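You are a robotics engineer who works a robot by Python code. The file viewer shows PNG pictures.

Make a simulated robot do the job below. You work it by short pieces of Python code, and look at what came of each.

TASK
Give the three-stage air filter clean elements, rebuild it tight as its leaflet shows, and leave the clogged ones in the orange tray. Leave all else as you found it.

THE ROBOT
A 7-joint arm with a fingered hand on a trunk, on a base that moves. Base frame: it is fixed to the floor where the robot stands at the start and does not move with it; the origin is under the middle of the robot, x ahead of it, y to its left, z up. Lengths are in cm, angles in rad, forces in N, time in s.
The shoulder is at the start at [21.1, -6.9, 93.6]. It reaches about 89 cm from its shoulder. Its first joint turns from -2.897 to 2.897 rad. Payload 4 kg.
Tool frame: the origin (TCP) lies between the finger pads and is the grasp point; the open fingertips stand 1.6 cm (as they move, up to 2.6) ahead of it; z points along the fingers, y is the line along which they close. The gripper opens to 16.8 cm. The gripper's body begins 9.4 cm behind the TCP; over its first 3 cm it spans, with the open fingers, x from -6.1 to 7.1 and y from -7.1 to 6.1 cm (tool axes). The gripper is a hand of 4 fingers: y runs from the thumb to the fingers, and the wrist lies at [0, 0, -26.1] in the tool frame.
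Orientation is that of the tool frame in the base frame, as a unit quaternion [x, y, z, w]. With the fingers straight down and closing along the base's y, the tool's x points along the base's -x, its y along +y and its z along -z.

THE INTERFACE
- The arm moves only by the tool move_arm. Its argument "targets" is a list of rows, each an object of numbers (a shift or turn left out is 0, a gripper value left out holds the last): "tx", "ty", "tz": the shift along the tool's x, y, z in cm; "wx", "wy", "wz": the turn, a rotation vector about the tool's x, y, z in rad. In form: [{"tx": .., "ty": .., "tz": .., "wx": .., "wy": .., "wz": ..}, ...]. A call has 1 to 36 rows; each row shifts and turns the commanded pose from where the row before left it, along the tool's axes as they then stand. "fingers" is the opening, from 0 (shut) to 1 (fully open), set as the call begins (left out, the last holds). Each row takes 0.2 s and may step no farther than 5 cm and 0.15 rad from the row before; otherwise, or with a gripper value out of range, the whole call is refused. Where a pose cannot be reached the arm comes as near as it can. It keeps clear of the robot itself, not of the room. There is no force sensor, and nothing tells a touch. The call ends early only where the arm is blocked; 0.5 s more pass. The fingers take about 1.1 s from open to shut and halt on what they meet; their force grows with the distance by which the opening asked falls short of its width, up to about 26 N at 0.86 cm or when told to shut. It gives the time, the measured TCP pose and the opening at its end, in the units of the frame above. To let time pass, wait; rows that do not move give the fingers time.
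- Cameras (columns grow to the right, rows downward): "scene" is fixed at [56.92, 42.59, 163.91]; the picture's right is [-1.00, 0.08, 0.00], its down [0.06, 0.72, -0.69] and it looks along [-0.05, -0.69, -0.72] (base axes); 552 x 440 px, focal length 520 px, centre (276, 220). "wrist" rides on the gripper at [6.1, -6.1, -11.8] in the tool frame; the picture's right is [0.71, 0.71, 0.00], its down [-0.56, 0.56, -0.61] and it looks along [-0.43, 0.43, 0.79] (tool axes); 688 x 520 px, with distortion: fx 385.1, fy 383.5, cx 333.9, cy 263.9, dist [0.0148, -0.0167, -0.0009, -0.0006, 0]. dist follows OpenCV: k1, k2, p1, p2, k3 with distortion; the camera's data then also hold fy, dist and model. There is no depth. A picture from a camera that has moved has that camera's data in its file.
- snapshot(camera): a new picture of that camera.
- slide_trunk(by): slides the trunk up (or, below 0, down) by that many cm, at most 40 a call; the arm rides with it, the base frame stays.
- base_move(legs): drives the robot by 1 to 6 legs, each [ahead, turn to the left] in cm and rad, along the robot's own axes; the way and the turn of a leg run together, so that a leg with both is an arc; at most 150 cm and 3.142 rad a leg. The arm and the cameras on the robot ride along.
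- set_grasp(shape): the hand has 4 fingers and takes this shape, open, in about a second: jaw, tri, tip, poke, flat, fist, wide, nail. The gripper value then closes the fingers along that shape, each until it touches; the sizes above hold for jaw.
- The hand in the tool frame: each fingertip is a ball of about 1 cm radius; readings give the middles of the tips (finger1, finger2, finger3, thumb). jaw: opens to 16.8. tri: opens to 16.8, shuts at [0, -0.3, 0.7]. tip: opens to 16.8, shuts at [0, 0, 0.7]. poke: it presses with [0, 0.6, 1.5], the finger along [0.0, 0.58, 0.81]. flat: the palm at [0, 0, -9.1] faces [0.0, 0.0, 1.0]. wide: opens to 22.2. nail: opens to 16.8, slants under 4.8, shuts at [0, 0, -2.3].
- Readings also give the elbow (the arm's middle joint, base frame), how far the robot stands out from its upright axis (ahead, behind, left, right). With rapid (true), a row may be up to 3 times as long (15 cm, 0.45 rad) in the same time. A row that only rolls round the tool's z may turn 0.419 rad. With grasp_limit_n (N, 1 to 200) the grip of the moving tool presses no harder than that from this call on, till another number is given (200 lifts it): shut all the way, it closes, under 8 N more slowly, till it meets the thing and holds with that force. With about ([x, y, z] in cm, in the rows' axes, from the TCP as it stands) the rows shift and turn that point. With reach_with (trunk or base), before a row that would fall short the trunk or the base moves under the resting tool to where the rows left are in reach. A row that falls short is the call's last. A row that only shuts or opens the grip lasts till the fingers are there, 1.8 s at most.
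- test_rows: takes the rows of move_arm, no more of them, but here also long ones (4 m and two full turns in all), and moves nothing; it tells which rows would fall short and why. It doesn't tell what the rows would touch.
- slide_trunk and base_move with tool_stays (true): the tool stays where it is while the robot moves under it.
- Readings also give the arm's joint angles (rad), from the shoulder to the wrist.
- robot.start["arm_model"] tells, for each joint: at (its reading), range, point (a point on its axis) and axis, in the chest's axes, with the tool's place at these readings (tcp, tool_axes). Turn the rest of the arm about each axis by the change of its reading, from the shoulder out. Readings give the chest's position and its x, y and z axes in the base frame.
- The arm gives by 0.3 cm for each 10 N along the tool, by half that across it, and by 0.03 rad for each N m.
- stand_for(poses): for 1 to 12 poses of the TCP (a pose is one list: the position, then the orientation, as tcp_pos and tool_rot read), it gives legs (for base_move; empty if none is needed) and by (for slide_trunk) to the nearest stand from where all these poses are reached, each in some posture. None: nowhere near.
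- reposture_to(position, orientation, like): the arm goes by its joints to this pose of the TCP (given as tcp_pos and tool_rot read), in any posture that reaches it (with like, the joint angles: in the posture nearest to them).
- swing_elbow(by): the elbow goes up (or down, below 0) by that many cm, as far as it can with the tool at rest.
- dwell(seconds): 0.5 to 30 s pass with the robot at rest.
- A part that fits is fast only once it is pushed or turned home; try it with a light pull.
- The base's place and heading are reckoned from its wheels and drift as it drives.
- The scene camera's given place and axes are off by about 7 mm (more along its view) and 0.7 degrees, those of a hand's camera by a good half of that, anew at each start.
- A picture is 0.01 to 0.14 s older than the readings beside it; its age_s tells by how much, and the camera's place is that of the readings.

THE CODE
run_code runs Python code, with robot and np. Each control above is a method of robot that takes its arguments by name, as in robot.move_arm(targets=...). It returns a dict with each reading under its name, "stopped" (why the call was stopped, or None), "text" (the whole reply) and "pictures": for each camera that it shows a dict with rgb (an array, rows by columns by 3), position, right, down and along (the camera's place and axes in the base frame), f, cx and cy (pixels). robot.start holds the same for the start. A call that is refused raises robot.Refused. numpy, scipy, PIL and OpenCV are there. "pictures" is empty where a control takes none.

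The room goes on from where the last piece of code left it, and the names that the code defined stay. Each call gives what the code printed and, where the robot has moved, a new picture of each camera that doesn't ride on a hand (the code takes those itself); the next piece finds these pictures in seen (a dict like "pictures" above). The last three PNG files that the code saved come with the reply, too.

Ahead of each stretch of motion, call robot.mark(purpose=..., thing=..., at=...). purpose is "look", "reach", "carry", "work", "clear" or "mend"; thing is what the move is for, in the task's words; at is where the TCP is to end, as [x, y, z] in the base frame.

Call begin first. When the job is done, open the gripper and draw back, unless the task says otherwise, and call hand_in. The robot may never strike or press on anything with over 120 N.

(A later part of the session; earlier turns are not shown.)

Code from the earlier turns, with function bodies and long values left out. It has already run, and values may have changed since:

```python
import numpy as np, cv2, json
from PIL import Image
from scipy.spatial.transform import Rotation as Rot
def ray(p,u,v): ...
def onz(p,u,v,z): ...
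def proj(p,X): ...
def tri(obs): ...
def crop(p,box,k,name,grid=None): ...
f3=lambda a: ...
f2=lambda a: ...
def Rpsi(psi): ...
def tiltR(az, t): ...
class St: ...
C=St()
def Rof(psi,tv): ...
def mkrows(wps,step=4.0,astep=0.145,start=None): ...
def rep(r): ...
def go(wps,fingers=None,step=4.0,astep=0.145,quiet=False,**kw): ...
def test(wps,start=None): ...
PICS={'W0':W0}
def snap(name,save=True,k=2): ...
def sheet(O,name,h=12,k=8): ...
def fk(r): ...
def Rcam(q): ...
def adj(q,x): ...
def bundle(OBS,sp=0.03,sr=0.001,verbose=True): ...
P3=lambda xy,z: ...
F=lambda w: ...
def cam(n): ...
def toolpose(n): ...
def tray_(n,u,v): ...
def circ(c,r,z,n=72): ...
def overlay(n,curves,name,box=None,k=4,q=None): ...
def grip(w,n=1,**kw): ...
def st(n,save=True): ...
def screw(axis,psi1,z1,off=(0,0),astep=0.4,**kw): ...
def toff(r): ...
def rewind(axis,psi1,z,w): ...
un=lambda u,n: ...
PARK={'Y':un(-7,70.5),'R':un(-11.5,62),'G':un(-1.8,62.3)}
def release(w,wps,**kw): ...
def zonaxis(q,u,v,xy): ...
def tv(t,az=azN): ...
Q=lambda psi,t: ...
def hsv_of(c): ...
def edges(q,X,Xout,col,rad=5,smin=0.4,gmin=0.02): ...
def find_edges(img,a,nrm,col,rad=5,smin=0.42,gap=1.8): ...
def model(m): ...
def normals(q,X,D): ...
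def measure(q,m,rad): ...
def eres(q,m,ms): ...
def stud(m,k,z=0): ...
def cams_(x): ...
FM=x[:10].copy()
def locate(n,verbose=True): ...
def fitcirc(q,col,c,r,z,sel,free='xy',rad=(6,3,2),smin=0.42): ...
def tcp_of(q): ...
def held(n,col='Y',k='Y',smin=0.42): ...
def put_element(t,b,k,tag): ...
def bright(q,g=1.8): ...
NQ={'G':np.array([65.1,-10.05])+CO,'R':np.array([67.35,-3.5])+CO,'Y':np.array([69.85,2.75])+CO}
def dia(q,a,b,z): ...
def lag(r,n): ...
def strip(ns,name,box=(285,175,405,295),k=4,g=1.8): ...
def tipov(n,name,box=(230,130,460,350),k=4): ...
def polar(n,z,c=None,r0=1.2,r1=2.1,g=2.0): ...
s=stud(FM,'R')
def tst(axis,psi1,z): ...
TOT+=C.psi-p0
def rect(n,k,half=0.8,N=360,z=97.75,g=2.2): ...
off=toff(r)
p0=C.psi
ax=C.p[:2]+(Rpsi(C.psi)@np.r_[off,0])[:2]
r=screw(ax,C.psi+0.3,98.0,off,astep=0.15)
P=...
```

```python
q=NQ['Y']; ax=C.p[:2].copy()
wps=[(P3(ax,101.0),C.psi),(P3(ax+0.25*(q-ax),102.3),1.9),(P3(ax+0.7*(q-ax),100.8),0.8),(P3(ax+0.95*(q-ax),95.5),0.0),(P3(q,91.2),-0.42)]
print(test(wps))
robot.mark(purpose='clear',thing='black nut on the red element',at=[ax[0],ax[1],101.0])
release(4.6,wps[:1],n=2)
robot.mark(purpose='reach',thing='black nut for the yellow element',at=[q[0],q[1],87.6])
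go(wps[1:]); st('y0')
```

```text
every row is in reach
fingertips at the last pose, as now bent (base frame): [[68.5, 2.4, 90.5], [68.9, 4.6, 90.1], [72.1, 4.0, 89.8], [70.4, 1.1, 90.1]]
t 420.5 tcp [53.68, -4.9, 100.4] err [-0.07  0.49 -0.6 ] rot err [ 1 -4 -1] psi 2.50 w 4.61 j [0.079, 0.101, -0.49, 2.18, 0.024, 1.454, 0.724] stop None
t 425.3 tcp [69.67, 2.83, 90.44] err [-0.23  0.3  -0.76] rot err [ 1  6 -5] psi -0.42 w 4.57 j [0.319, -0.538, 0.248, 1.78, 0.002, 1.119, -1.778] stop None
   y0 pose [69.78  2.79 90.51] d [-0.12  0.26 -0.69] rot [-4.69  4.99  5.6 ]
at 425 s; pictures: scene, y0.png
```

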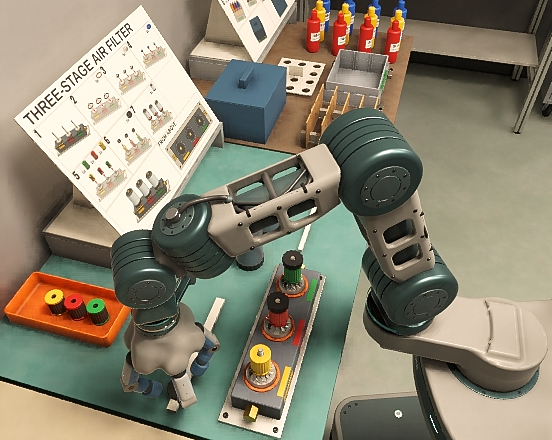

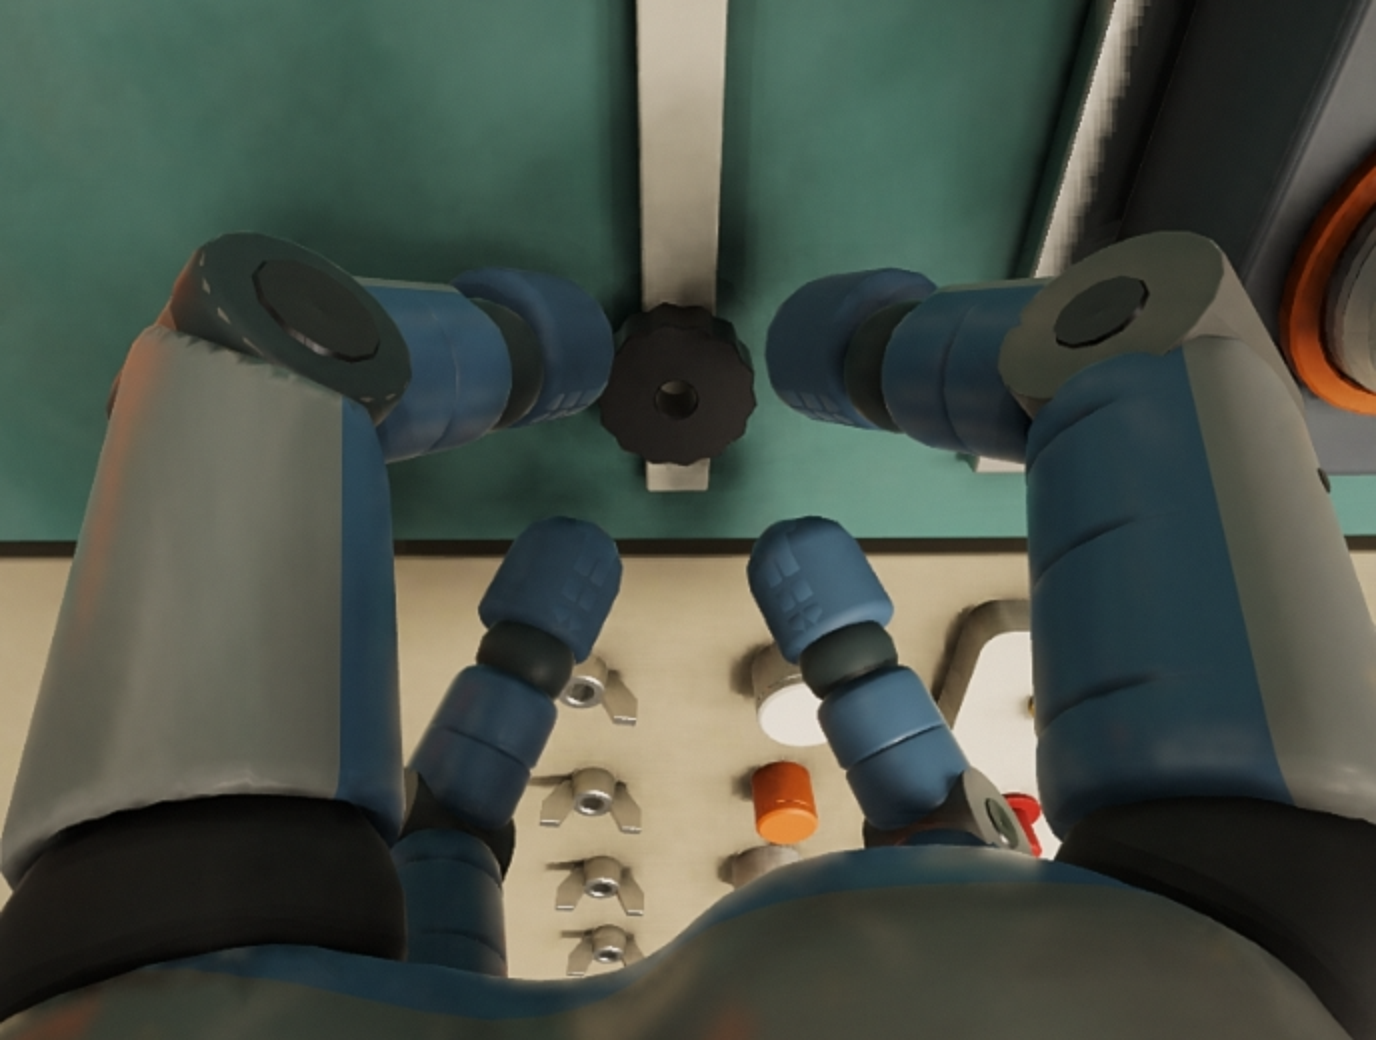

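```python
X=onz(cam('y0'),(676+.5)/2-.5,(399+.5)/2-.5,87.3); P,R=toolpose('y0'); print(X,P,X[:2]-P[:2])
C.p[2]-=0.35
q=C.p[:2]+(X[:2]-P[:2])
go([(P3(q,87.65),None,None,2.0)]); r=grip(0); st('y1',False)
P1,R1=toolpose('y1'); crop(bright(PICS['y1'],1.6),(240,140,440,340),4,'c.png')
```

```text
[69.89  2.66 87.3 ] [69.78  2.79 90.51] [ 0.12 -0.14]
t 426.2 tcp [69.68, 2.79, 87.22] err [-0.34  0.4  -0.43] rot err [ 1  4 -5] psi -0.42 w 4.57 j [0.326, -0.546, 0.293, 1.838, 0.002, 1.016, -1.775] stop None
t 427.3 tcp [69.69, 2.75, 87.22] err [-0.33  0.36 -0.43] rot err [ 0  2 -3] psi -0.42 w 3.02 j [0.328, -0.546, 0.291, 1.838, 0.002, 1.014, -1.775] stop None
  tips [[2.49, -0.04, 0.56], [0.0, 2.41, 0.76], [-2.32, -0.04, 0.71], [-0.03, -2.12, 0.58]]
   y1 pose [69.68  2.67 87.49] d [-0.34  0.27 -0.16] rot [-2.5   2.76  3.96]
at 427 s; pictures: scene, c.png
```

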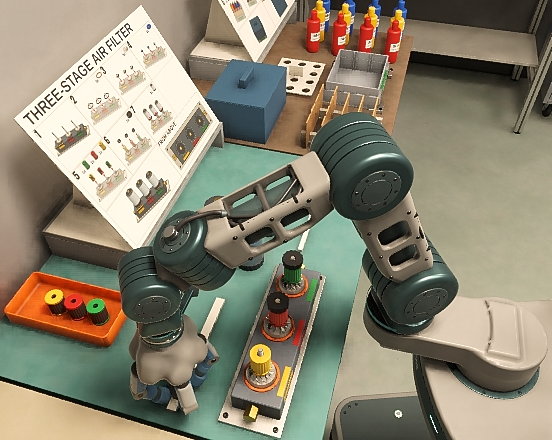

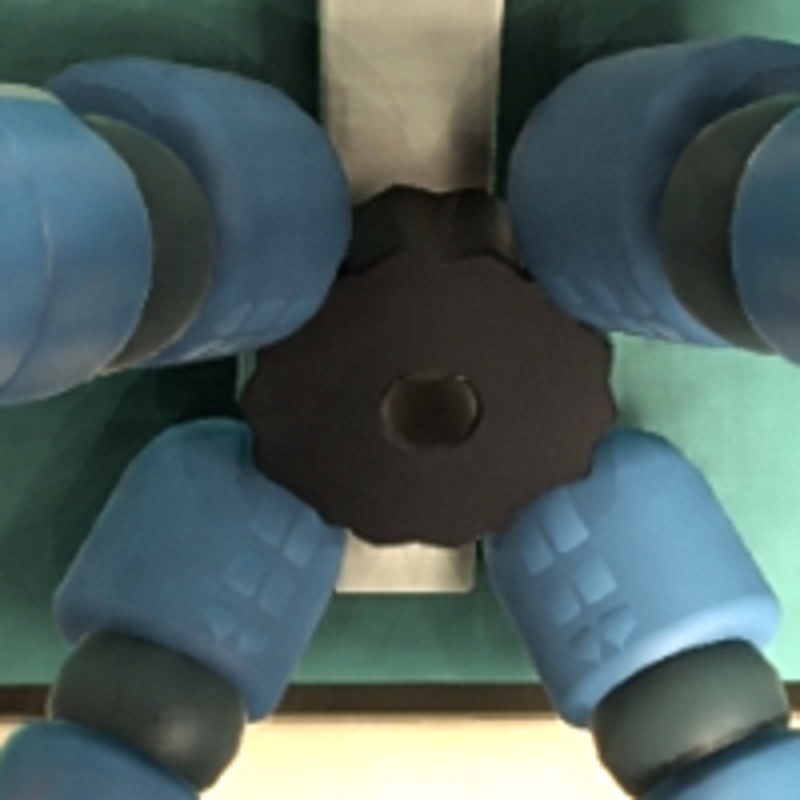

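```python
s=stud(FM,'Y'); off=toff(r); psi0=-1.7
ax=s[:2]+np.array([0.08,-0.24]); tgt=ax-(Rpsi(psi0)@np.r_[off,0])[:2]
wps=[(P3(q,90.5),None,None,2.0),(P3(q+0.1*(tgt-q),96),-0.7),(P3(q+0.35*(tgt-q),100.5),-1.05),(P3(q+0.8*(tgt-q),101.8),-1.45),(P3(tgt,100.2),psi0)]
print(test(wps))
robot.mark(purpose='carry',thing='black nut for the yellow element',at=[ax[0],ax[1],98.0])
r=go(wps); st('y2'); qq=locate('y2'); P,R=tcp_of(qq); print('tcp',P,'nut vs stud',(R@np.r_[toff(r),0])[:2]+P[:2]-s[:2],R[:,2],r['fingertips'])
c=P+R@np.r_[toff(r),0.1]
overlay('y2',[circ(c,1.75,c[2]),circ(c,0.48,c[2]),circ(s,0.3,97.75),circ(s,1.5,96.45)],'o.png',box=(270,140,420,300),k=6,q=bright(qq,1.8))
```

```text
every row is in reach
fingertips at the last pose, as now bent (base frame): [[57.0, 1.0, 99.3], [54.3, 3.1, 99.2], [56.4, 5.7, 99.2], [58.9, 3.7, 99.3]]
t 430.2 tcp [56.8, 3.52, 99.88] err [-0.13  0.37 -0.32] rot err [-7  4 -2] psi -1.70 w 3.08 j [0.471, -0.902, -0.218, 1.979, 0.012, 1.388, -2.854] stop None
   y2 pose [56.66  3.53 99.92] d [-0.27  0.38 -0.28] rot [-3.78  6.29  3.97]
  loc y2 80 0.43 shift [ 0.19 -0.11  0.04] [-1.16  1.26  0.89]
tcp [56.83  3.42 99.98] nut vs stud [0.03 0.03] [-0.01 -0.   -1.  ] [[2.49, -0.04, 0.56], [0.0, 2.41, 0.76], [-2.32, -0.04, 0.71], [0.01, -2.22, 0.46]]
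at 430 s; pictures: scene, y2.png, o.png
```

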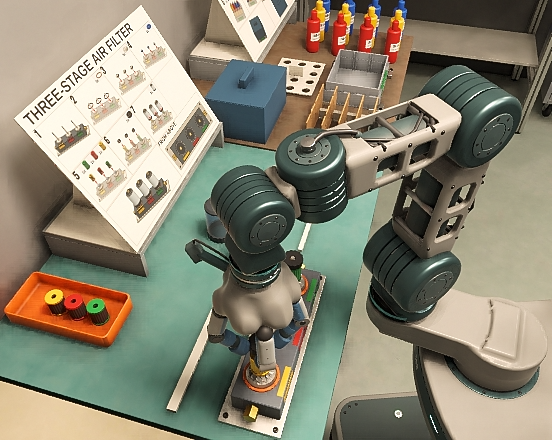

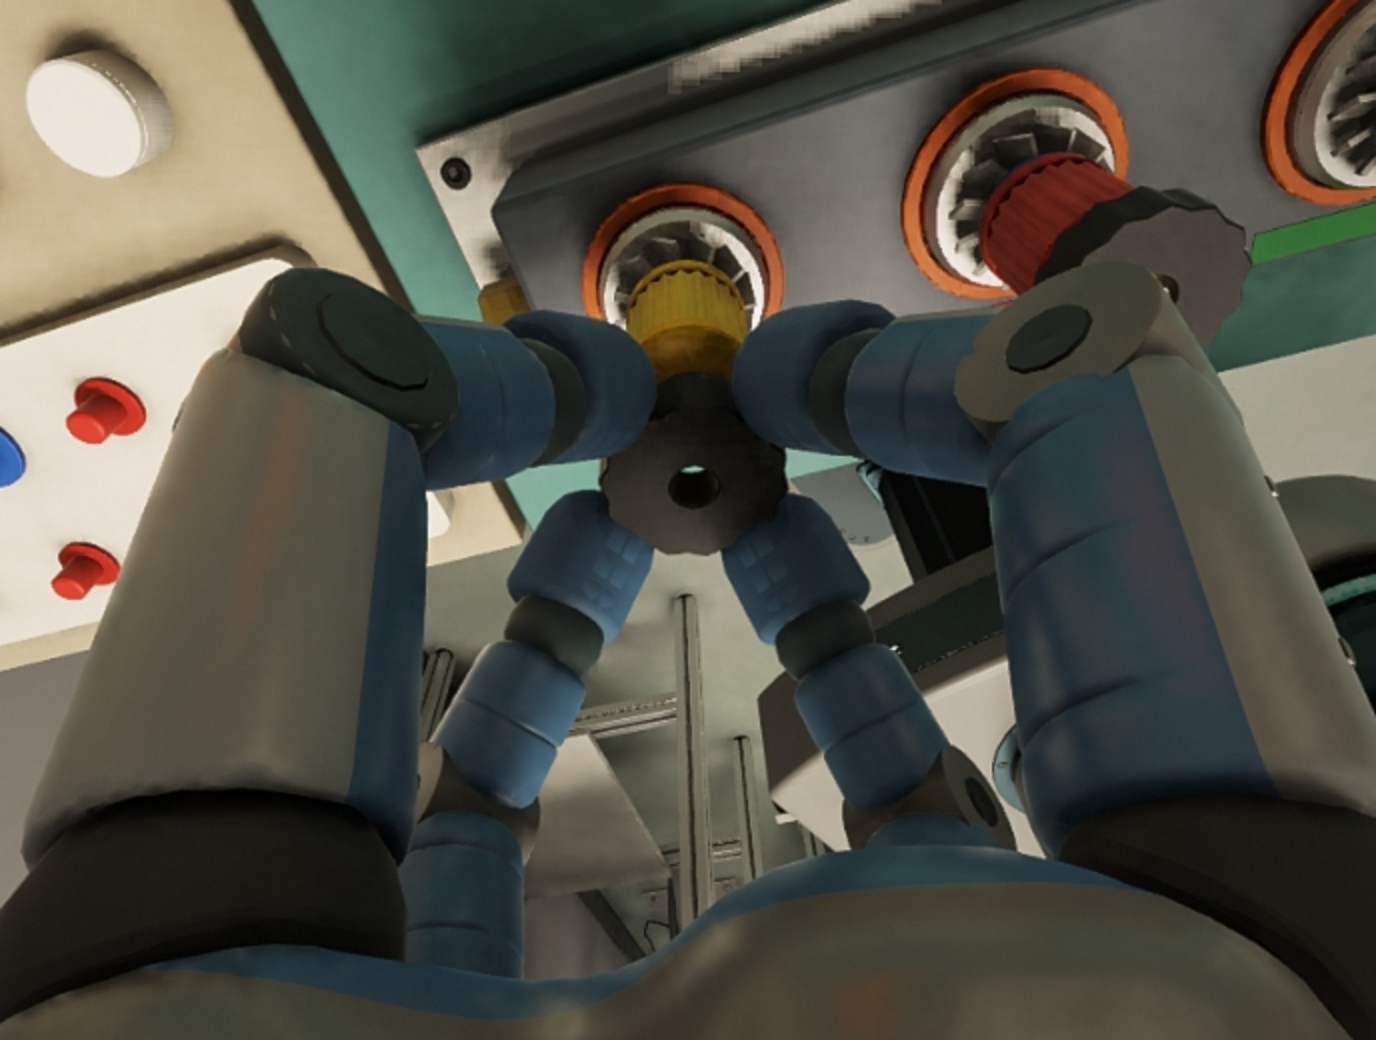

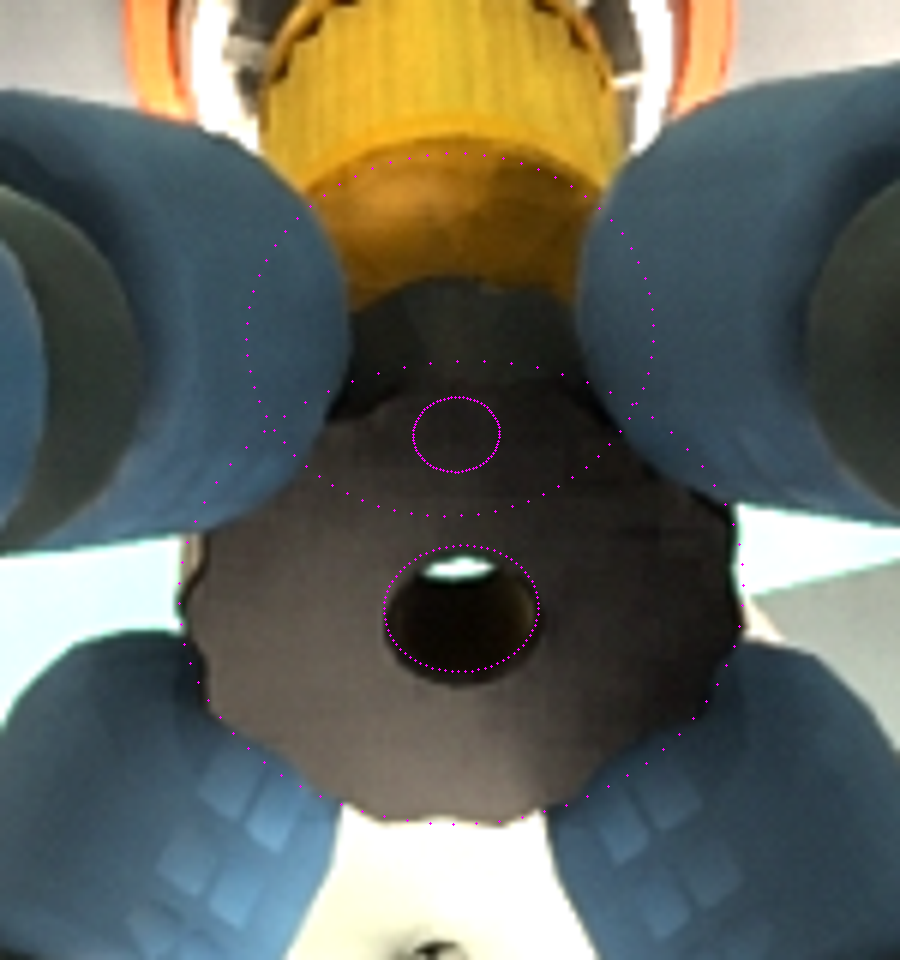

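```python
r=go([(P3(C.p[:2]+np.array([0,-0.03]),98.5),None,None,0.9)]); st('y3',False); qq=locate('y3'); P,R=tcp_of(qq); print(P,(R@np.r_[toff(r),0])[:2]+P[:2]-s[:2],r['fingertips'])
strip(['y2','y3'],'s.png',k=6)
```

```text
t 431.1 tcp [56.69, 3.48, 98.14] err [-0.24  0.36 -0.36] rot err [-9  5 -2] psi -1.70 w 3.08 j [0.478, -0.906, -0.206, 2.028, 0.003, 1.328, -2.845] stop None
   y3 pose [56.7   3.48 98.21] d [-0.23  0.36 -0.29] rot [-4.24  6.71  0.13]
  loc y3 66 0.51 shift [ 0.11 -0.07  0.05] [-1.23  1.35  0.18]
[56.79  3.4  98.28] [0.01 0.02] [[2.49, -0.04, 0.56], [0.06, 2.37, 0.57], [-2.32, -0.04, 0.71], [0.01, -2.22, 0.46]]
at 431 s; pictures: scene, s.png
```

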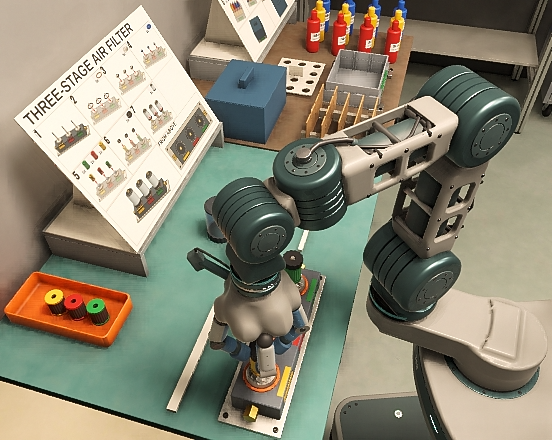

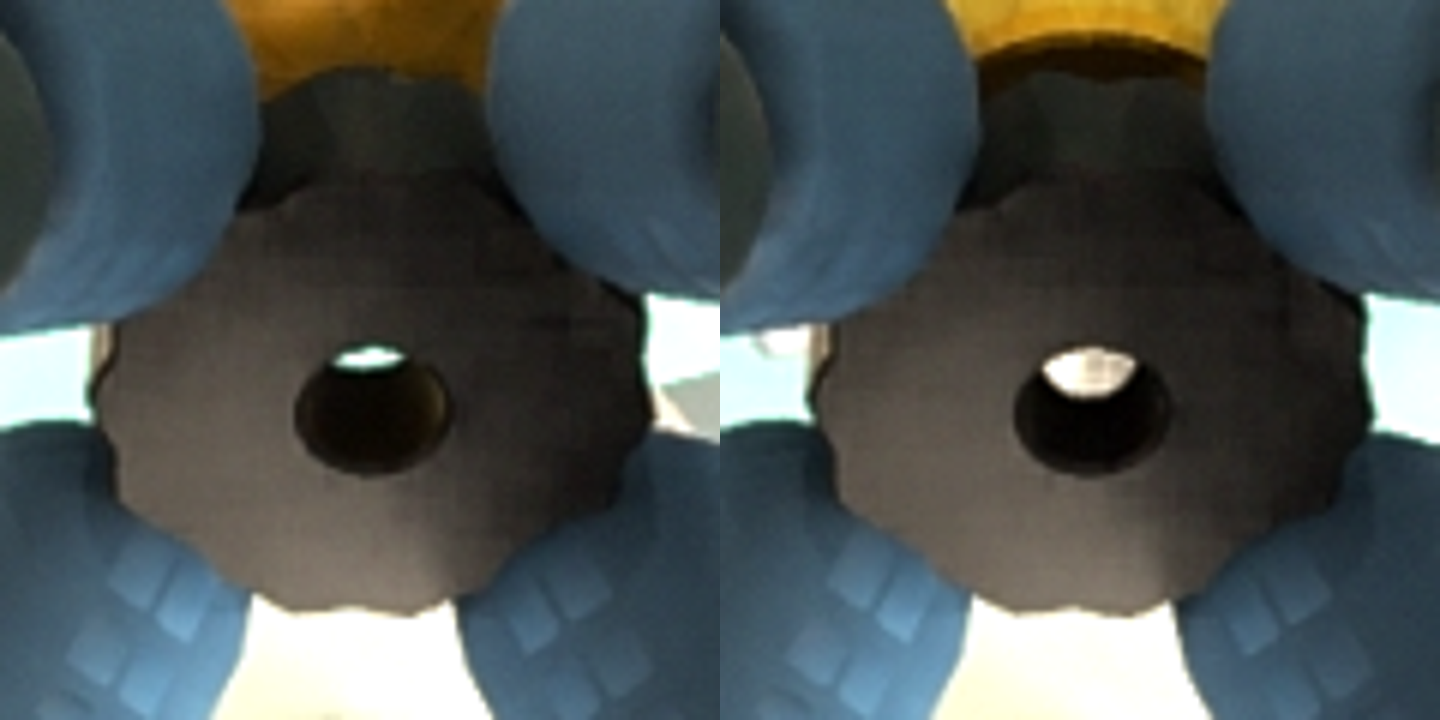

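```python
off=toff(r); ax=C.p[:2]+(Rpsi(C.psi)@np.r_[off,0])[:2]; print(ax,off)
robot.mark(purpose='work',thing='black nut for the yellow element',at=[ax[0],ax[1],97.7])
go([(P3(C.p[:2],97.98),None,None,0.6)])
TOT=0; p0=C.psi
screw(ax,C.psi+0.9,97.95,off,astep=0.15)
r=screw(ax,4.6,97.86,off,astep=0.3,rapid=True); TOT+=C.psi-p0
st('y4',False); print(TOT,lag(r,'y4'),r['fingertips']); P,R=tcp_of(locate('y4')); print(P,P[:2]-s[:2])
Image.fromarray(np.hstack([rect('r4','R'),rect('y4','Y')])).save('rect.png')
```

```text
[56.87  3.03] [0.09 0.07]
t 431.8 tcp [56.69, 3.39, 97.94] err [-0.24  0.27 -0.04] rot err [-7  1  0] psi -1.70 w 3.08 j [0.48, -0.908, -0.206, 2.037, 0.002, 1.318, -2.843] stop None
t 433.5 tcp [56.65, 3.32, 97.79] err [-0.33  0.29 -0.16] rot err [ 0  0 -4] psi -0.80 w 3.03 j [0.377, -0.759, -0.26, 2.086, 0.003, 1.316, -1.995] stop None
t 437.6 tcp [56.69, 3.46, 97.81] err [-0.24  0.34 -0.05] rot err [ 0 -3 -6] psi 4.60 w 3.06 j [-0.445, 0.604, -0.302, 2.126, -0.005, 1.318, 2.869] stop None
   y4 pose [56.7   3.33 97.84] d [-0.24  0.21 -0.02] rot [1.26 0.23 6.24]
6.3 0.0063443196696317105 [[2.49, -0.04, 0.56], [0.06, 2.37, 0.57], [-2.32, -0.04, 0.71], [-0.06, -2.22, 0.62]]
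  loc y4 67 0.37 shift [0.06 0.02 0.08] [ 0.26 -1.47 -1.4 ]
[56.77  3.36 97.91] [0.05 0.08]
at 438 s; pictures: scene, rect.png
```

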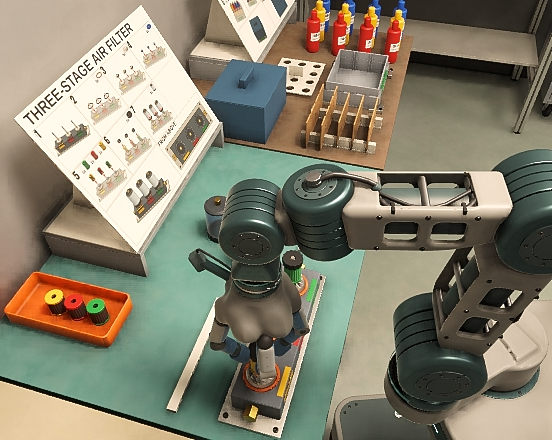

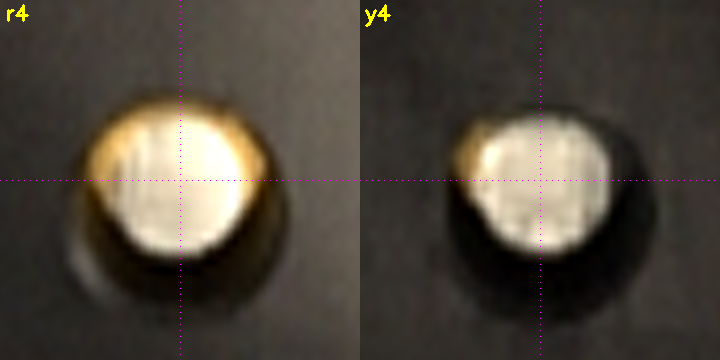

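```python
for i,(z0,z1) in enumerate([(97.9,97.8),(97.85,97.75)]):
    rewind(ax,-1.7,z0,4.5); r=grip(0); off=toff(r); p0=C.psi
    if np.linalg.norm(off)>0.35: print('off-centre'); break
    r=screw(ax,4.6,z1,off,astep=0.3,rapid=True); TOT+=C.psi-p0
    n='y%d'%(5+i); st(n,False); print(TOT,lag(r,n),r['fingertips']); P,R=tcp_of(locate(n)); print(P,P[:2]-s[:2])
Image.fromarray(np.hstack([rect('y4','Y'),rect('y5','Y'),rect('y6','Y'),rect('i2','Y')])).save('rect.png')
```

```text
t 442.3 tcp [56.43, 3.49, 97.52] err [-0.44  0.46 -0.38] rot err [-6  2 -8] psi -1.70 w 4.62 j [0.499, -0.941, -0.199, 2.04, 0.007, 1.307, -2.843] stop None
t 443.4 tcp [56.47, 3.45, 97.47] err [-0.4   0.42 -0.43] rot err [-5  4 -2] psi -1.70 w 3.23 j [0.499, -0.937, -0.199, 2.042, 0.007, 1.306, -2.84] stop None
  tips [[2.57, 0.03, 0.67], [0.01, 2.39, 0.6], [-2.42, -0.02, 0.59], [-0.02, -2.47, 0.63]]
t 448.1 tcp [56.64, 3.35, 97.29] err [-0.18  0.25 -0.51] rot err [-7 -2  5] psi 4.60 w 3.38 j [-0.426, 0.569, -0.305, 2.143, 0.005, 1.309, 2.883] stop None
   y5 pose [56.59  3.32 97.45] d [-0.23  0.23 -0.35] rot [-0.44  7.57 -2.17]
12.599999999999998 -0.0035056636386043083 [[2.37, -0.01, 0.6], [0.08, 2.25, 0.6], [-2.31, 0.02, 0.63], [0.0, -2.35, 0.44]]
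  loc y5 66 0.4 shift [0.11 0.   0.02] [ 0.22 -1.13 -1.5 ]
[56.72  3.34 97.47] [0.   0.05]
t 452.8 tcp [56.59, 3.39, 97.57] err [-0.28  0.36 -0.28] rot err [-6  2 -8] psi -1.70 w 4.45 j [0.501, -0.942, -0.201, 2.042, 0.009, 1.306, -2.843] stop None
t 453.9 tcp [56.61, 3.4, 97.54] err [-0.26  0.37 -0.31] rot err [-5  4  0] psi -1.70 w 3.18 j [0.499, -0.941, -0.201, 2.044, 0.007, 1.304, -2.838] stop None
  tips [[2.5, -0.03, 0.58], [-0.06, 2.22, 0.62], [-2.35, -0.08, 0.55], [0.02, -2.31, 0.67]]
t 458.7 tcp [56.61, 3.41, 97.55] err [-0.2   0.31 -0.2 ] rot err [-1 -1 -5] psi 4.60 w 3.11 j [-0.422, 0.574, -0.316, 2.143, -0.009, 1.314, 2.882] stop None
   y6 pose [56.65  3.32 97.69] d [-0.17  0.22 -0.06] rot [2.67 1.21 7.41]
18.9 0.006266575912748518 [[2.09, -0.03, 0.53], [0.07, 2.0, 0.54], [-1.83, -0.01, 0.48], [-0.03, -2.13, 0.54]]
  loc y6 65 0.36 shift [ 0.04  0.03 -0.03] [-1.1  -1.81 -0.37]
[56.69  3.37 97.68] [-0.02  0.08]
at 459 s; pictures: scene, rect.png
```

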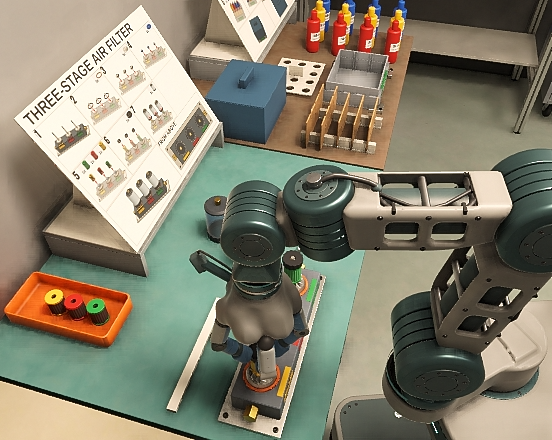

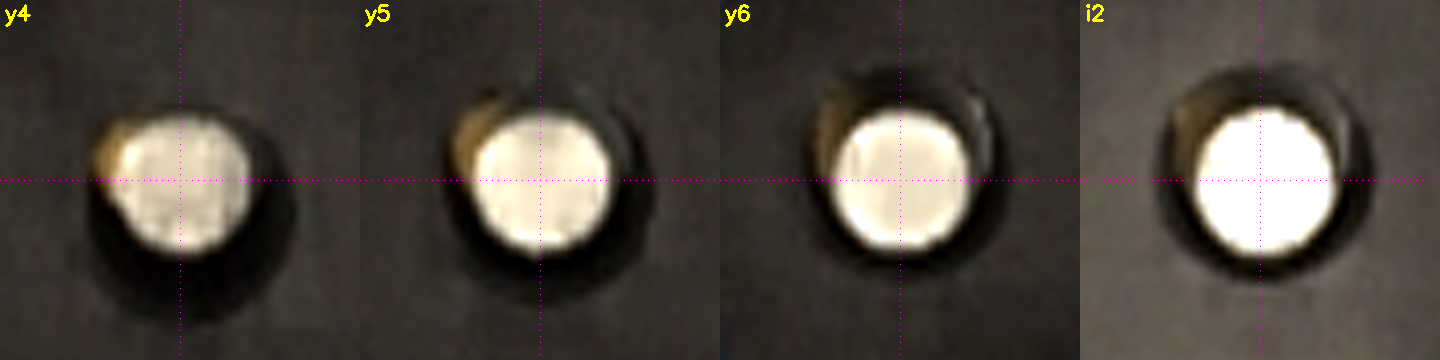

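```python
rewind(ax,1.9,97.8,4.5); r=grip(0); off=toff(r); snap('y7',False); print(lag(r,'y7'))
ns=['y7']
for i,d in enumerate([0.9,0.3,0.3,0.3]):
    r=screw(ax,C.psi+d,97.78,off if i==0 else off,astep=0.15); TOT+=d; n='y8%d'%i; snap(n,False); ns.append(n)
    l=lag(r,n); print(round(TOT,2),round(l,4),r['fingertips'])
    if l>0.021 or np.linalg.norm(toff(r)-off)>0.35: break
Image.fromarray(np.vstack([polar(n,97.65,'Y') for n in ns])).save('pol.png')
```

```text
t 461.6 tcp [56.67, 3.32, 97.63] err [-0.2   0.29 -0.17] rot err [ 0  0 -7] psi 1.90 w 4.59 j [-0.002, -0.148, -0.37, 2.189, 0.005, 1.323, 0.469] stop None
t 463.1 tcp [56.65, 3.41, 97.51] err [-0.22  0.38 -0.29] rot err [ 1 -2 -1] psi 1.90 w 3.33 j [-0.002, -0.147, -0.37, 2.189, 0.005, 1.323, 0.471] stop None
  tips [[2.38, -0.09, 0.58], [-0.05, 2.27, 0.59], [-2.48, 0.04, 0.62], [0.0, -2.33, 0.63]]
0.002124540036736495
t 464.7 tcp [56.63, 3.4, 97.6] err [-0.29  0.39 -0.18] rot err [ -2  -2 -10] psi 2.80 w 3.33 j [-0.148, 0.112, -0.368, 2.187, 0.009, 1.325, 1.25] stop None
19.8 0.011 [[2.38, -0.09, 0.58], [-0.05, 2.27, 0.59], [-2.4, 0.0, 0.67], [0.0, -2.33, 0.63]]
t 465.7 tcp [56.62, 3.39, 97.58] err [-0.3   0.39 -0.2 ] rot err [ -2  -4 -12] psi 3.10 w 3.33 j [-0.199, 0.199, -0.363, 2.185, 0.009, 1.323, 1.51] stop None
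20.1 0.0127 [[2.38, -0.09, 0.58], [-0.05, 2.27, 0.59], [-2.4, 0.0, 0.67], [0.0, -2.33, 0.63]]
t 466.9 tcp [56.58, 3.4, 97.59] err [-0.33  0.42 -0.19] rot err [ -4  -1 -18] psi 3.40 w 3.33 j [-0.23, 0.248, -0.361, 2.182, 0.012, 1.323, 1.782] stop None
20.4 0.0188 [[2.38, -0.09, 0.58], [-0.05, 2.27, 0.59], [-2.4, 0.0, 0.67], [0.0, -2.33, 0.63]]
t 467.7 tcp [56.59, 3.41, 97.6] err [-0.3   0.44 -0.18] rot err [ -5  -3 -20] psi 3.70 w 3.3 j [-0.281, 0.333, -0.349, 2.171, 0.01, 1.323, 2.047] stop None
20.7 0.0199 [[2.36, 0.0, 0.61], [-0.05, 2.27, 0.59], [-2.4, 0.0, 0.67], [0.0, -2.33, 0.63]]
at 468 s; pictures: scene, pol.png
```

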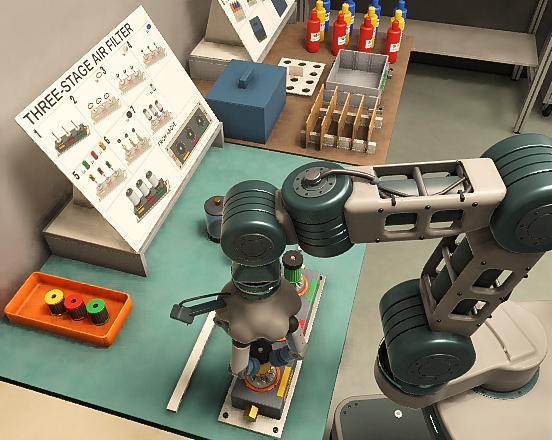

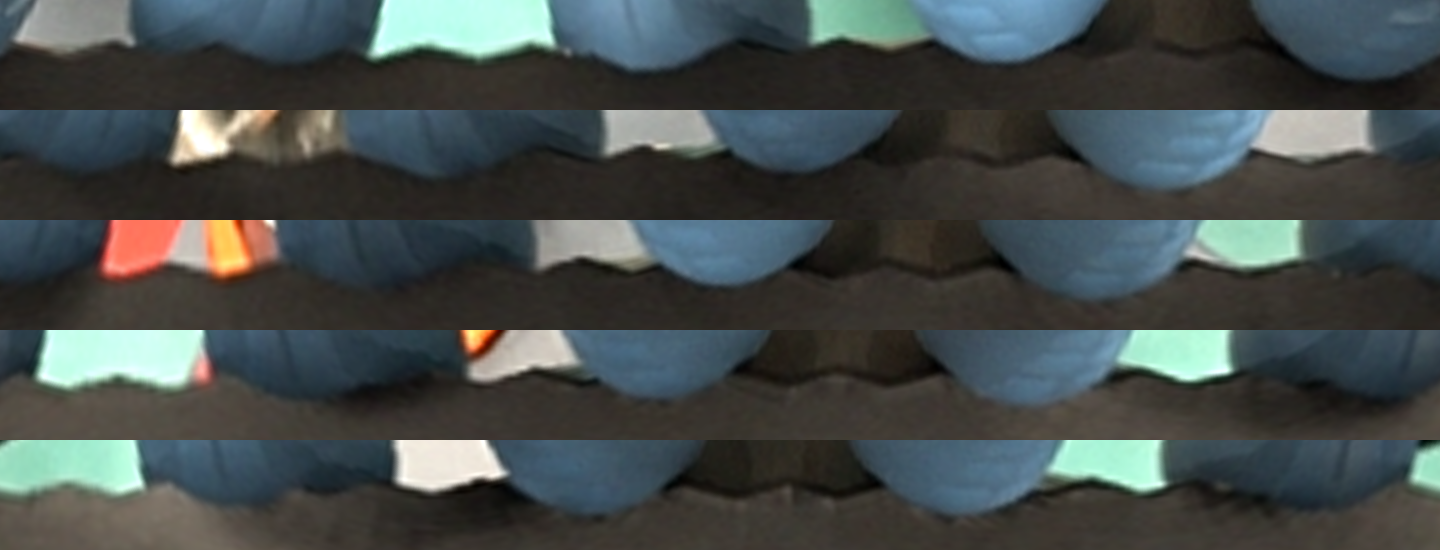

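```python
r=screw(ax,C.psi+0.3,97.78,off,astep=0.15); TOT+=0.3; snap('y9',False); print(TOT,lag(r,'y9'),r['fingertips'])
Image.fromarray(np.vstack([polar(n,97.65,'Y') for n in ['y82','y83','y9']])).save('pol.png')
```

```text
t 468.4 tcp [56.59, 3.41, 97.62] err [-0.29  0.44 -0.16] rot err [ -8  -3 -24] psi 4.00 w 3.32 j [-0.33, 0.415, -0.335, 2.159, 0.009, 1.323, 2.311] stop None
21.0 0.025571091834599245 [[2.36, 0.0, 0.61], [0.01, 2.37, 0.75], [-2.36, 0.04, 0.55], [0.0, -2.33, 0.63]]
at 468 s; pictures: scene, pol.png
```

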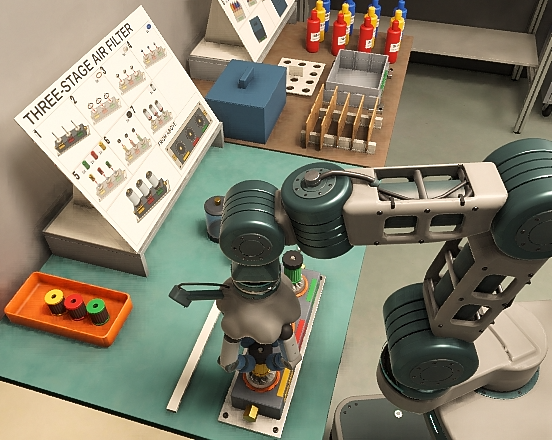

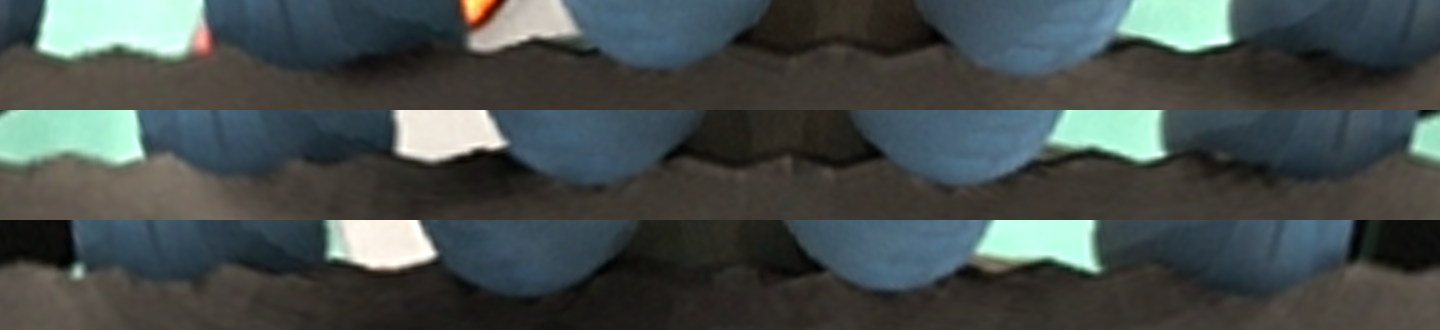

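```python
q=PARK['Y']; a0=C.p[:2].copy()
wps=[(P3(a0,101.2),C.psi),(P3(a0+0.2*(q-a0),103),3.3),(P3(a0+0.8*(q-a0),102.5),1.2),(P3(q,98.5),0.40)]
print(test(wps))
robot.mark(purpose='clear',thing='black nut on the yellow element',at=[a0[0],a0[1],101.2])
release(6.4,wps[:1],n=2)
robot.mark(purpose='reach',thing='bowl of the coarse stage',at=[q[0],q[1],93.0])
go(wps[1:]); st('w0')
```

```text
every row is in reach
fingertips at the last pose, as now bent (base frame): [[61.1, -30.5, 97.7], [64.1, -29.2, 97.6], [65.3, -32.3, 97.7], [62.3, -33.6, 97.8]]
t 470.3 tcp [56.64, 3.4, 101.01] err [-0.24  0.43 -0.19] rot err [-5 -2 -3] psi 4.00 w 6.59 j [-0.332, 0.417, -0.344, 2.046, 0.012, 1.443, 2.328] stop None
t 476.7 tcp [63.3, -31.29, 98.37] err [-0.05  0.42 -0.13] rot err [ 1  6 -3] psi 0.40 w 6.59 j [0.813, -0.302, 0.269, 1.473, 0.017, 1.405, -1.703] stop None
   w0 pose [ 63.21 -31.38  98.46] d [-0.13  0.33 -0.04] rot [-0.12  6.79  4.78]
at 477 s; pictures: scene, w0.png
```

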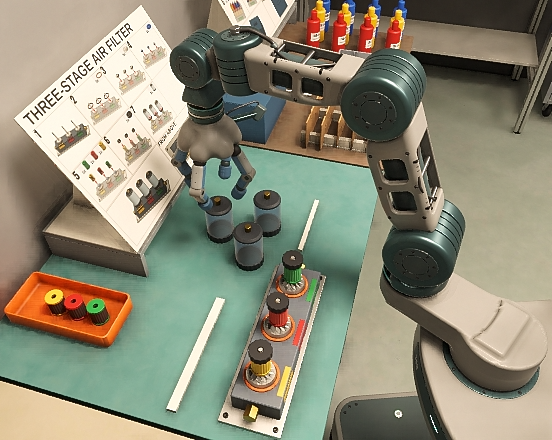

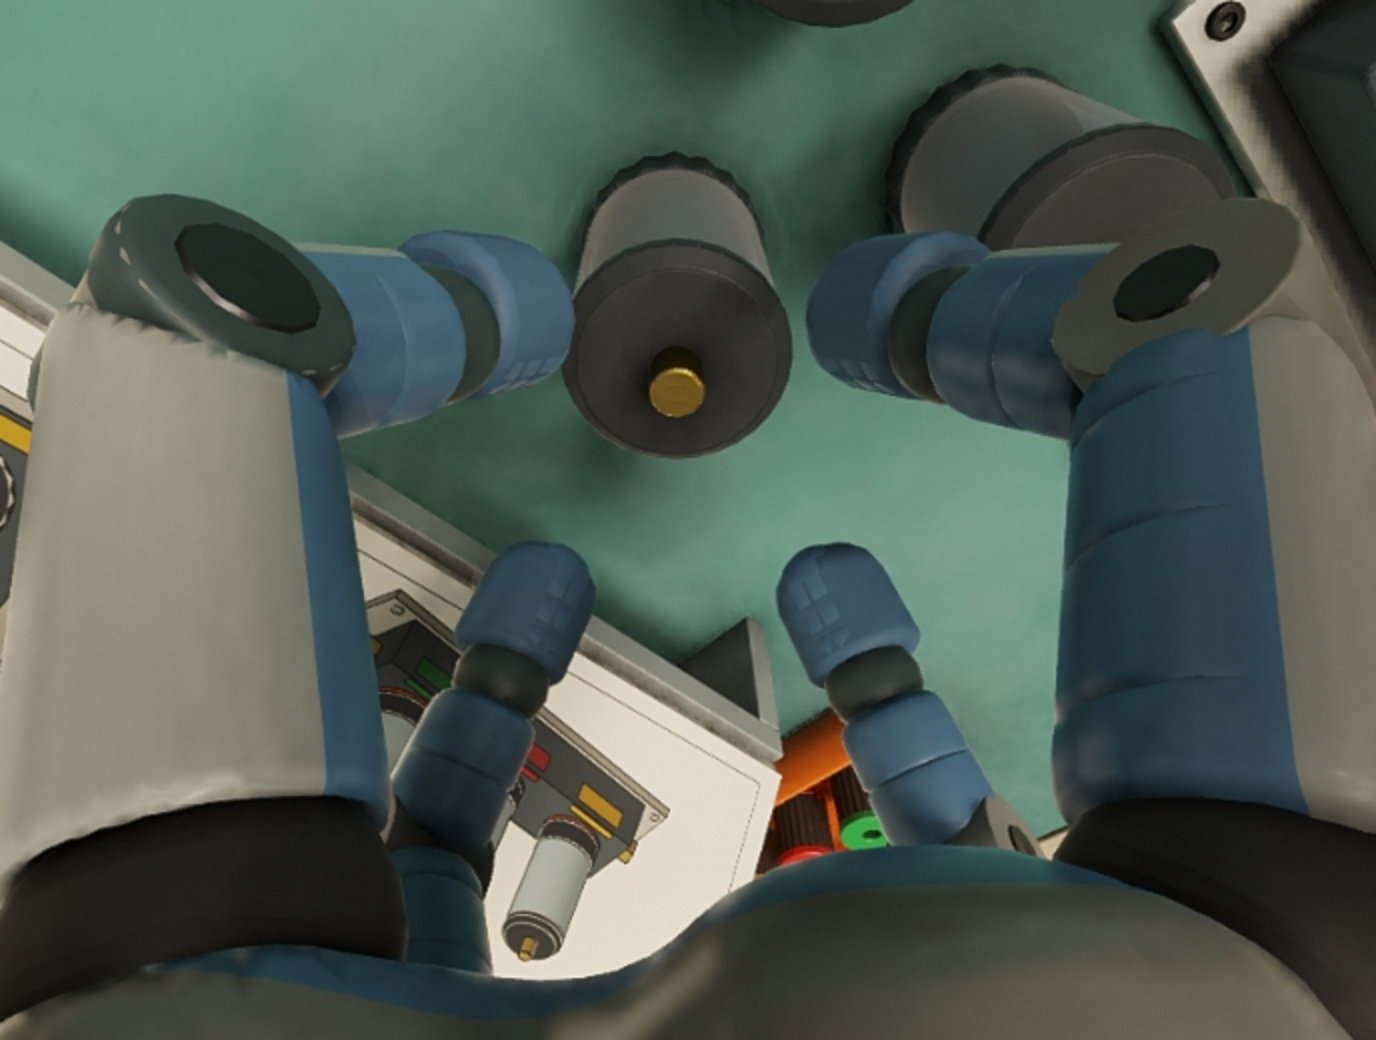

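```python
q0=cam('w0'); P,R=toolpose('w0')
for z in (94.8,95.0,95.2):
    X=onz(q0,(678+.5)/2-.5,(392+.5)/2-.5,z); print(z,X,X[:2]-P[:2])
X=onz(q0,(678+.5)/2-.5,(392+.5)/2-.5,95.0)
overlay('w0',[circ(X,0.6,95.0),circ(X,2.75,93.7),circ(X,2.9,85.1)],'o.png',box=(265,60,415,240),k=6,q=bright(q0,1.6))
for n in ['d2','e2','b2']:
    print(n,PICS[n]['tips'],PICS[n]['cp'])
strip(['e2','e4','e5'],'s.png',box=(230,130,460,380),k=2)
```

```text
94.8 [ 63.23 -31.49  94.8 ] [ 0.02 -0.11]
95.0 [ 63.14 -31.53  95.  ] [-0.08 -0.15]
95.2 [ 63.04 -31.57  95.2 ] [-0.17 -0.19]
d2 [[3.39, 0.05, 0.67], [-0.06, 3.19, 0.75], [-3.36, 0.06, 0.68], [-0.03, -3.52, 0.72]] [53.49 -5.33 98.2 ]
e2 [[3.15, -0.02, 0.55], [0.07, 3.31, 0.73], [-3.43, 0.05, 0.64], [-0.06, -3.21, 0.53]] [ 50.58 -13.85  98.2 ]
b2 [[3.51, 0.03, 0.62], [-0.01, 3.44, 0.59], [-3.23, 0.01, 0.56], [0.01, -3.17, 0.57]] [56.8   3.26 97.9 ]
at 477 s; pictures: o.png, s.png
```

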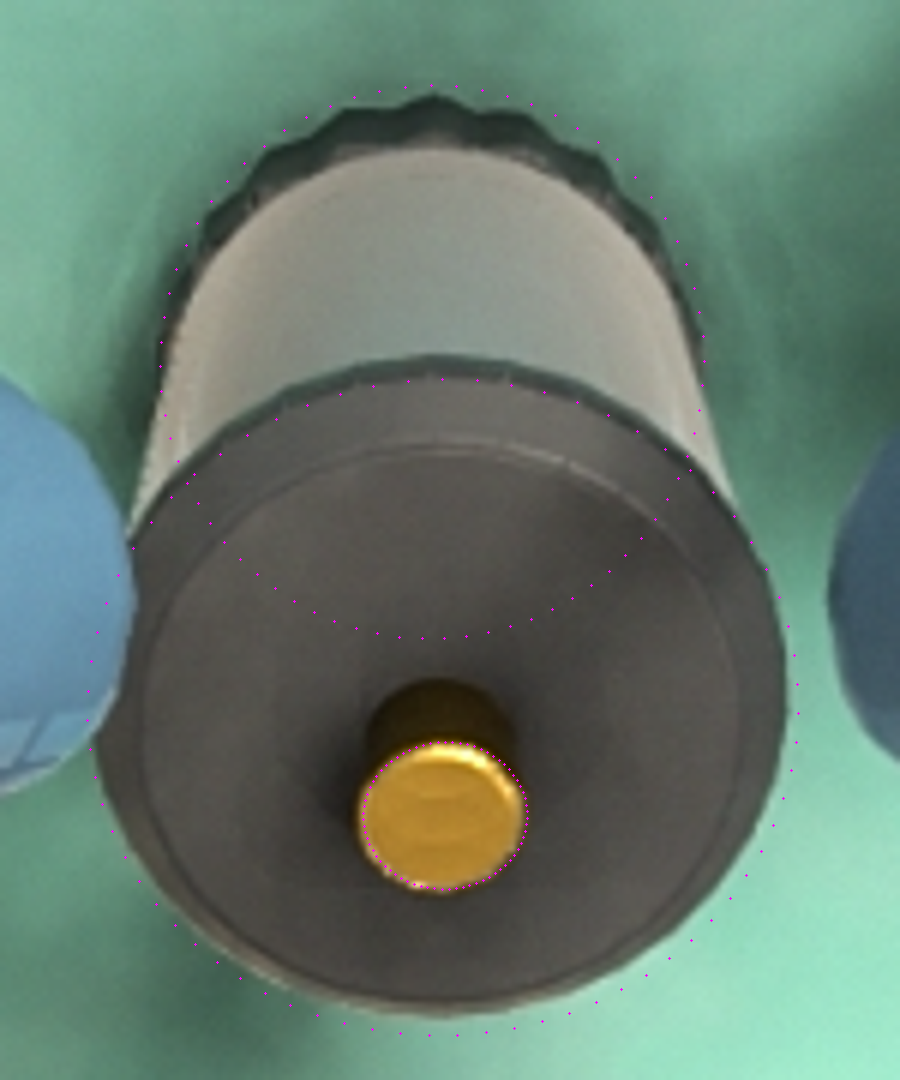

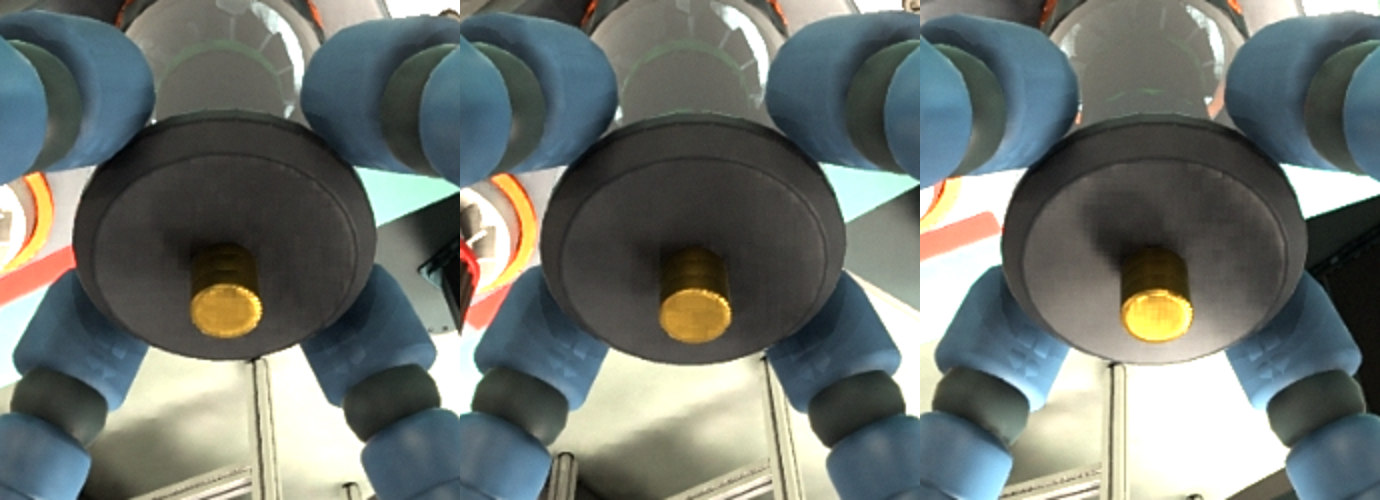

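```python
q=C.p[:2]+np.array([-0.07,-0.15])
go([(P3(q,92.85),None,None,2.5)]); r=grip(0); st('w1',False); off=toff(r); print(off,r['grip_width'])
assert 4.8<r['grip_width']<5.7
s=stud(FM,'Y'); ax=s[:2]+np.array([0.15,-0.28]); psi0=-1.7; tgt=ax-(Rpsi(psi0)@np.r_[off,0])[:2]
wps=[(P3(q,95),None,None,2.2),(P3(q+0.02*(tgt-q),103),0.15),(P3(q+0.15*(tgt-q),107.5),-0.15),(P3(q+0.9*(tgt-q),108),-1.5),(P3(tgt,106.9),psi0)]
print(test(wps))
robot.mark(purpose='carry',thing='bowl of the coarse stage',at=[ax[0],ax[1],98.4])
r=go(wps); st('w2'); qq=locate('w2'); P,R=tcp_of(qq); print('tcp',P,'bowl vs stud',(R@np.r_[toff(r),7.7])[:2]+P[:2]-s[:2],R[:,2],r['fingertips'])
strip(['w1','w2'],'s.png',box=(230,100,460,380),k=3)
```

```text
t 477.8 tcp [63.13, -31.5, 92.78] err [-0.15  0.36 -0.07] rot err [ 1  6 -3] psi 0.40 w 6.59 j [0.829, -0.316, 0.302, 1.625, 0.009, 1.22, -1.695] stop None
t 479.4 tcp [63.13, -31.5, 92.8] err [-0.15  0.36 -0.05] rot err [ 1  6 -3] psi 0.40 w 5.19 j [0.829, -0.316, 0.302, 1.625, 0.009, 1.222, -1.695] stop None
  tips [[3.14, 0.14, 0.61], [-0.05, 3.3, 0.53], [-3.31, -0.01, 0.66], [0.03, -3.29, 0.46]]
   w1 pose [ 63.18 -31.58  92.83] d [-0.09  0.28 -0.02] rot [-1.08  6.64  5.11]
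[-0.08  0.  ] 5.19
every row is in reach
fingertips at the last pose, as now bent (base frame): [[57.1, 0.0, 106.1], [53.4, 2.7, 106.1], [56.2, 6.4, 106.1], [59.9, 3.6, 106.2]]
t 483.8 tcp [56.67, 3.09, 106.73] err [-0.21  0.17 -0.17] rot err [-4 -5 -5] psi -1.70 w 5.19 j [0.553, -1.018, -0.171, 1.693, 0.086, 1.621, -2.897] stop None
   w2 pose [ 56.69   3.04 106.85] d [-0.19  0.12 -0.05] rot [3.84 2.24 6.38]
  loc w2 118 0.31 shift [ 0.09  0.06 -0.  ] [-1.15  0.74  1.97]
tcp [ 56.76   3.1  106.85] bowl vs stud [-0.01 -0.08] [-0.  0. -1.] [[3.14, 0.14, 0.61], [-0.05, 3.3, 0.53], [-3.31, -0.01, 0.66], [0.03, -3.29, 0.46]]
at 484 s; pictures: scene, w2.png, s.png
```

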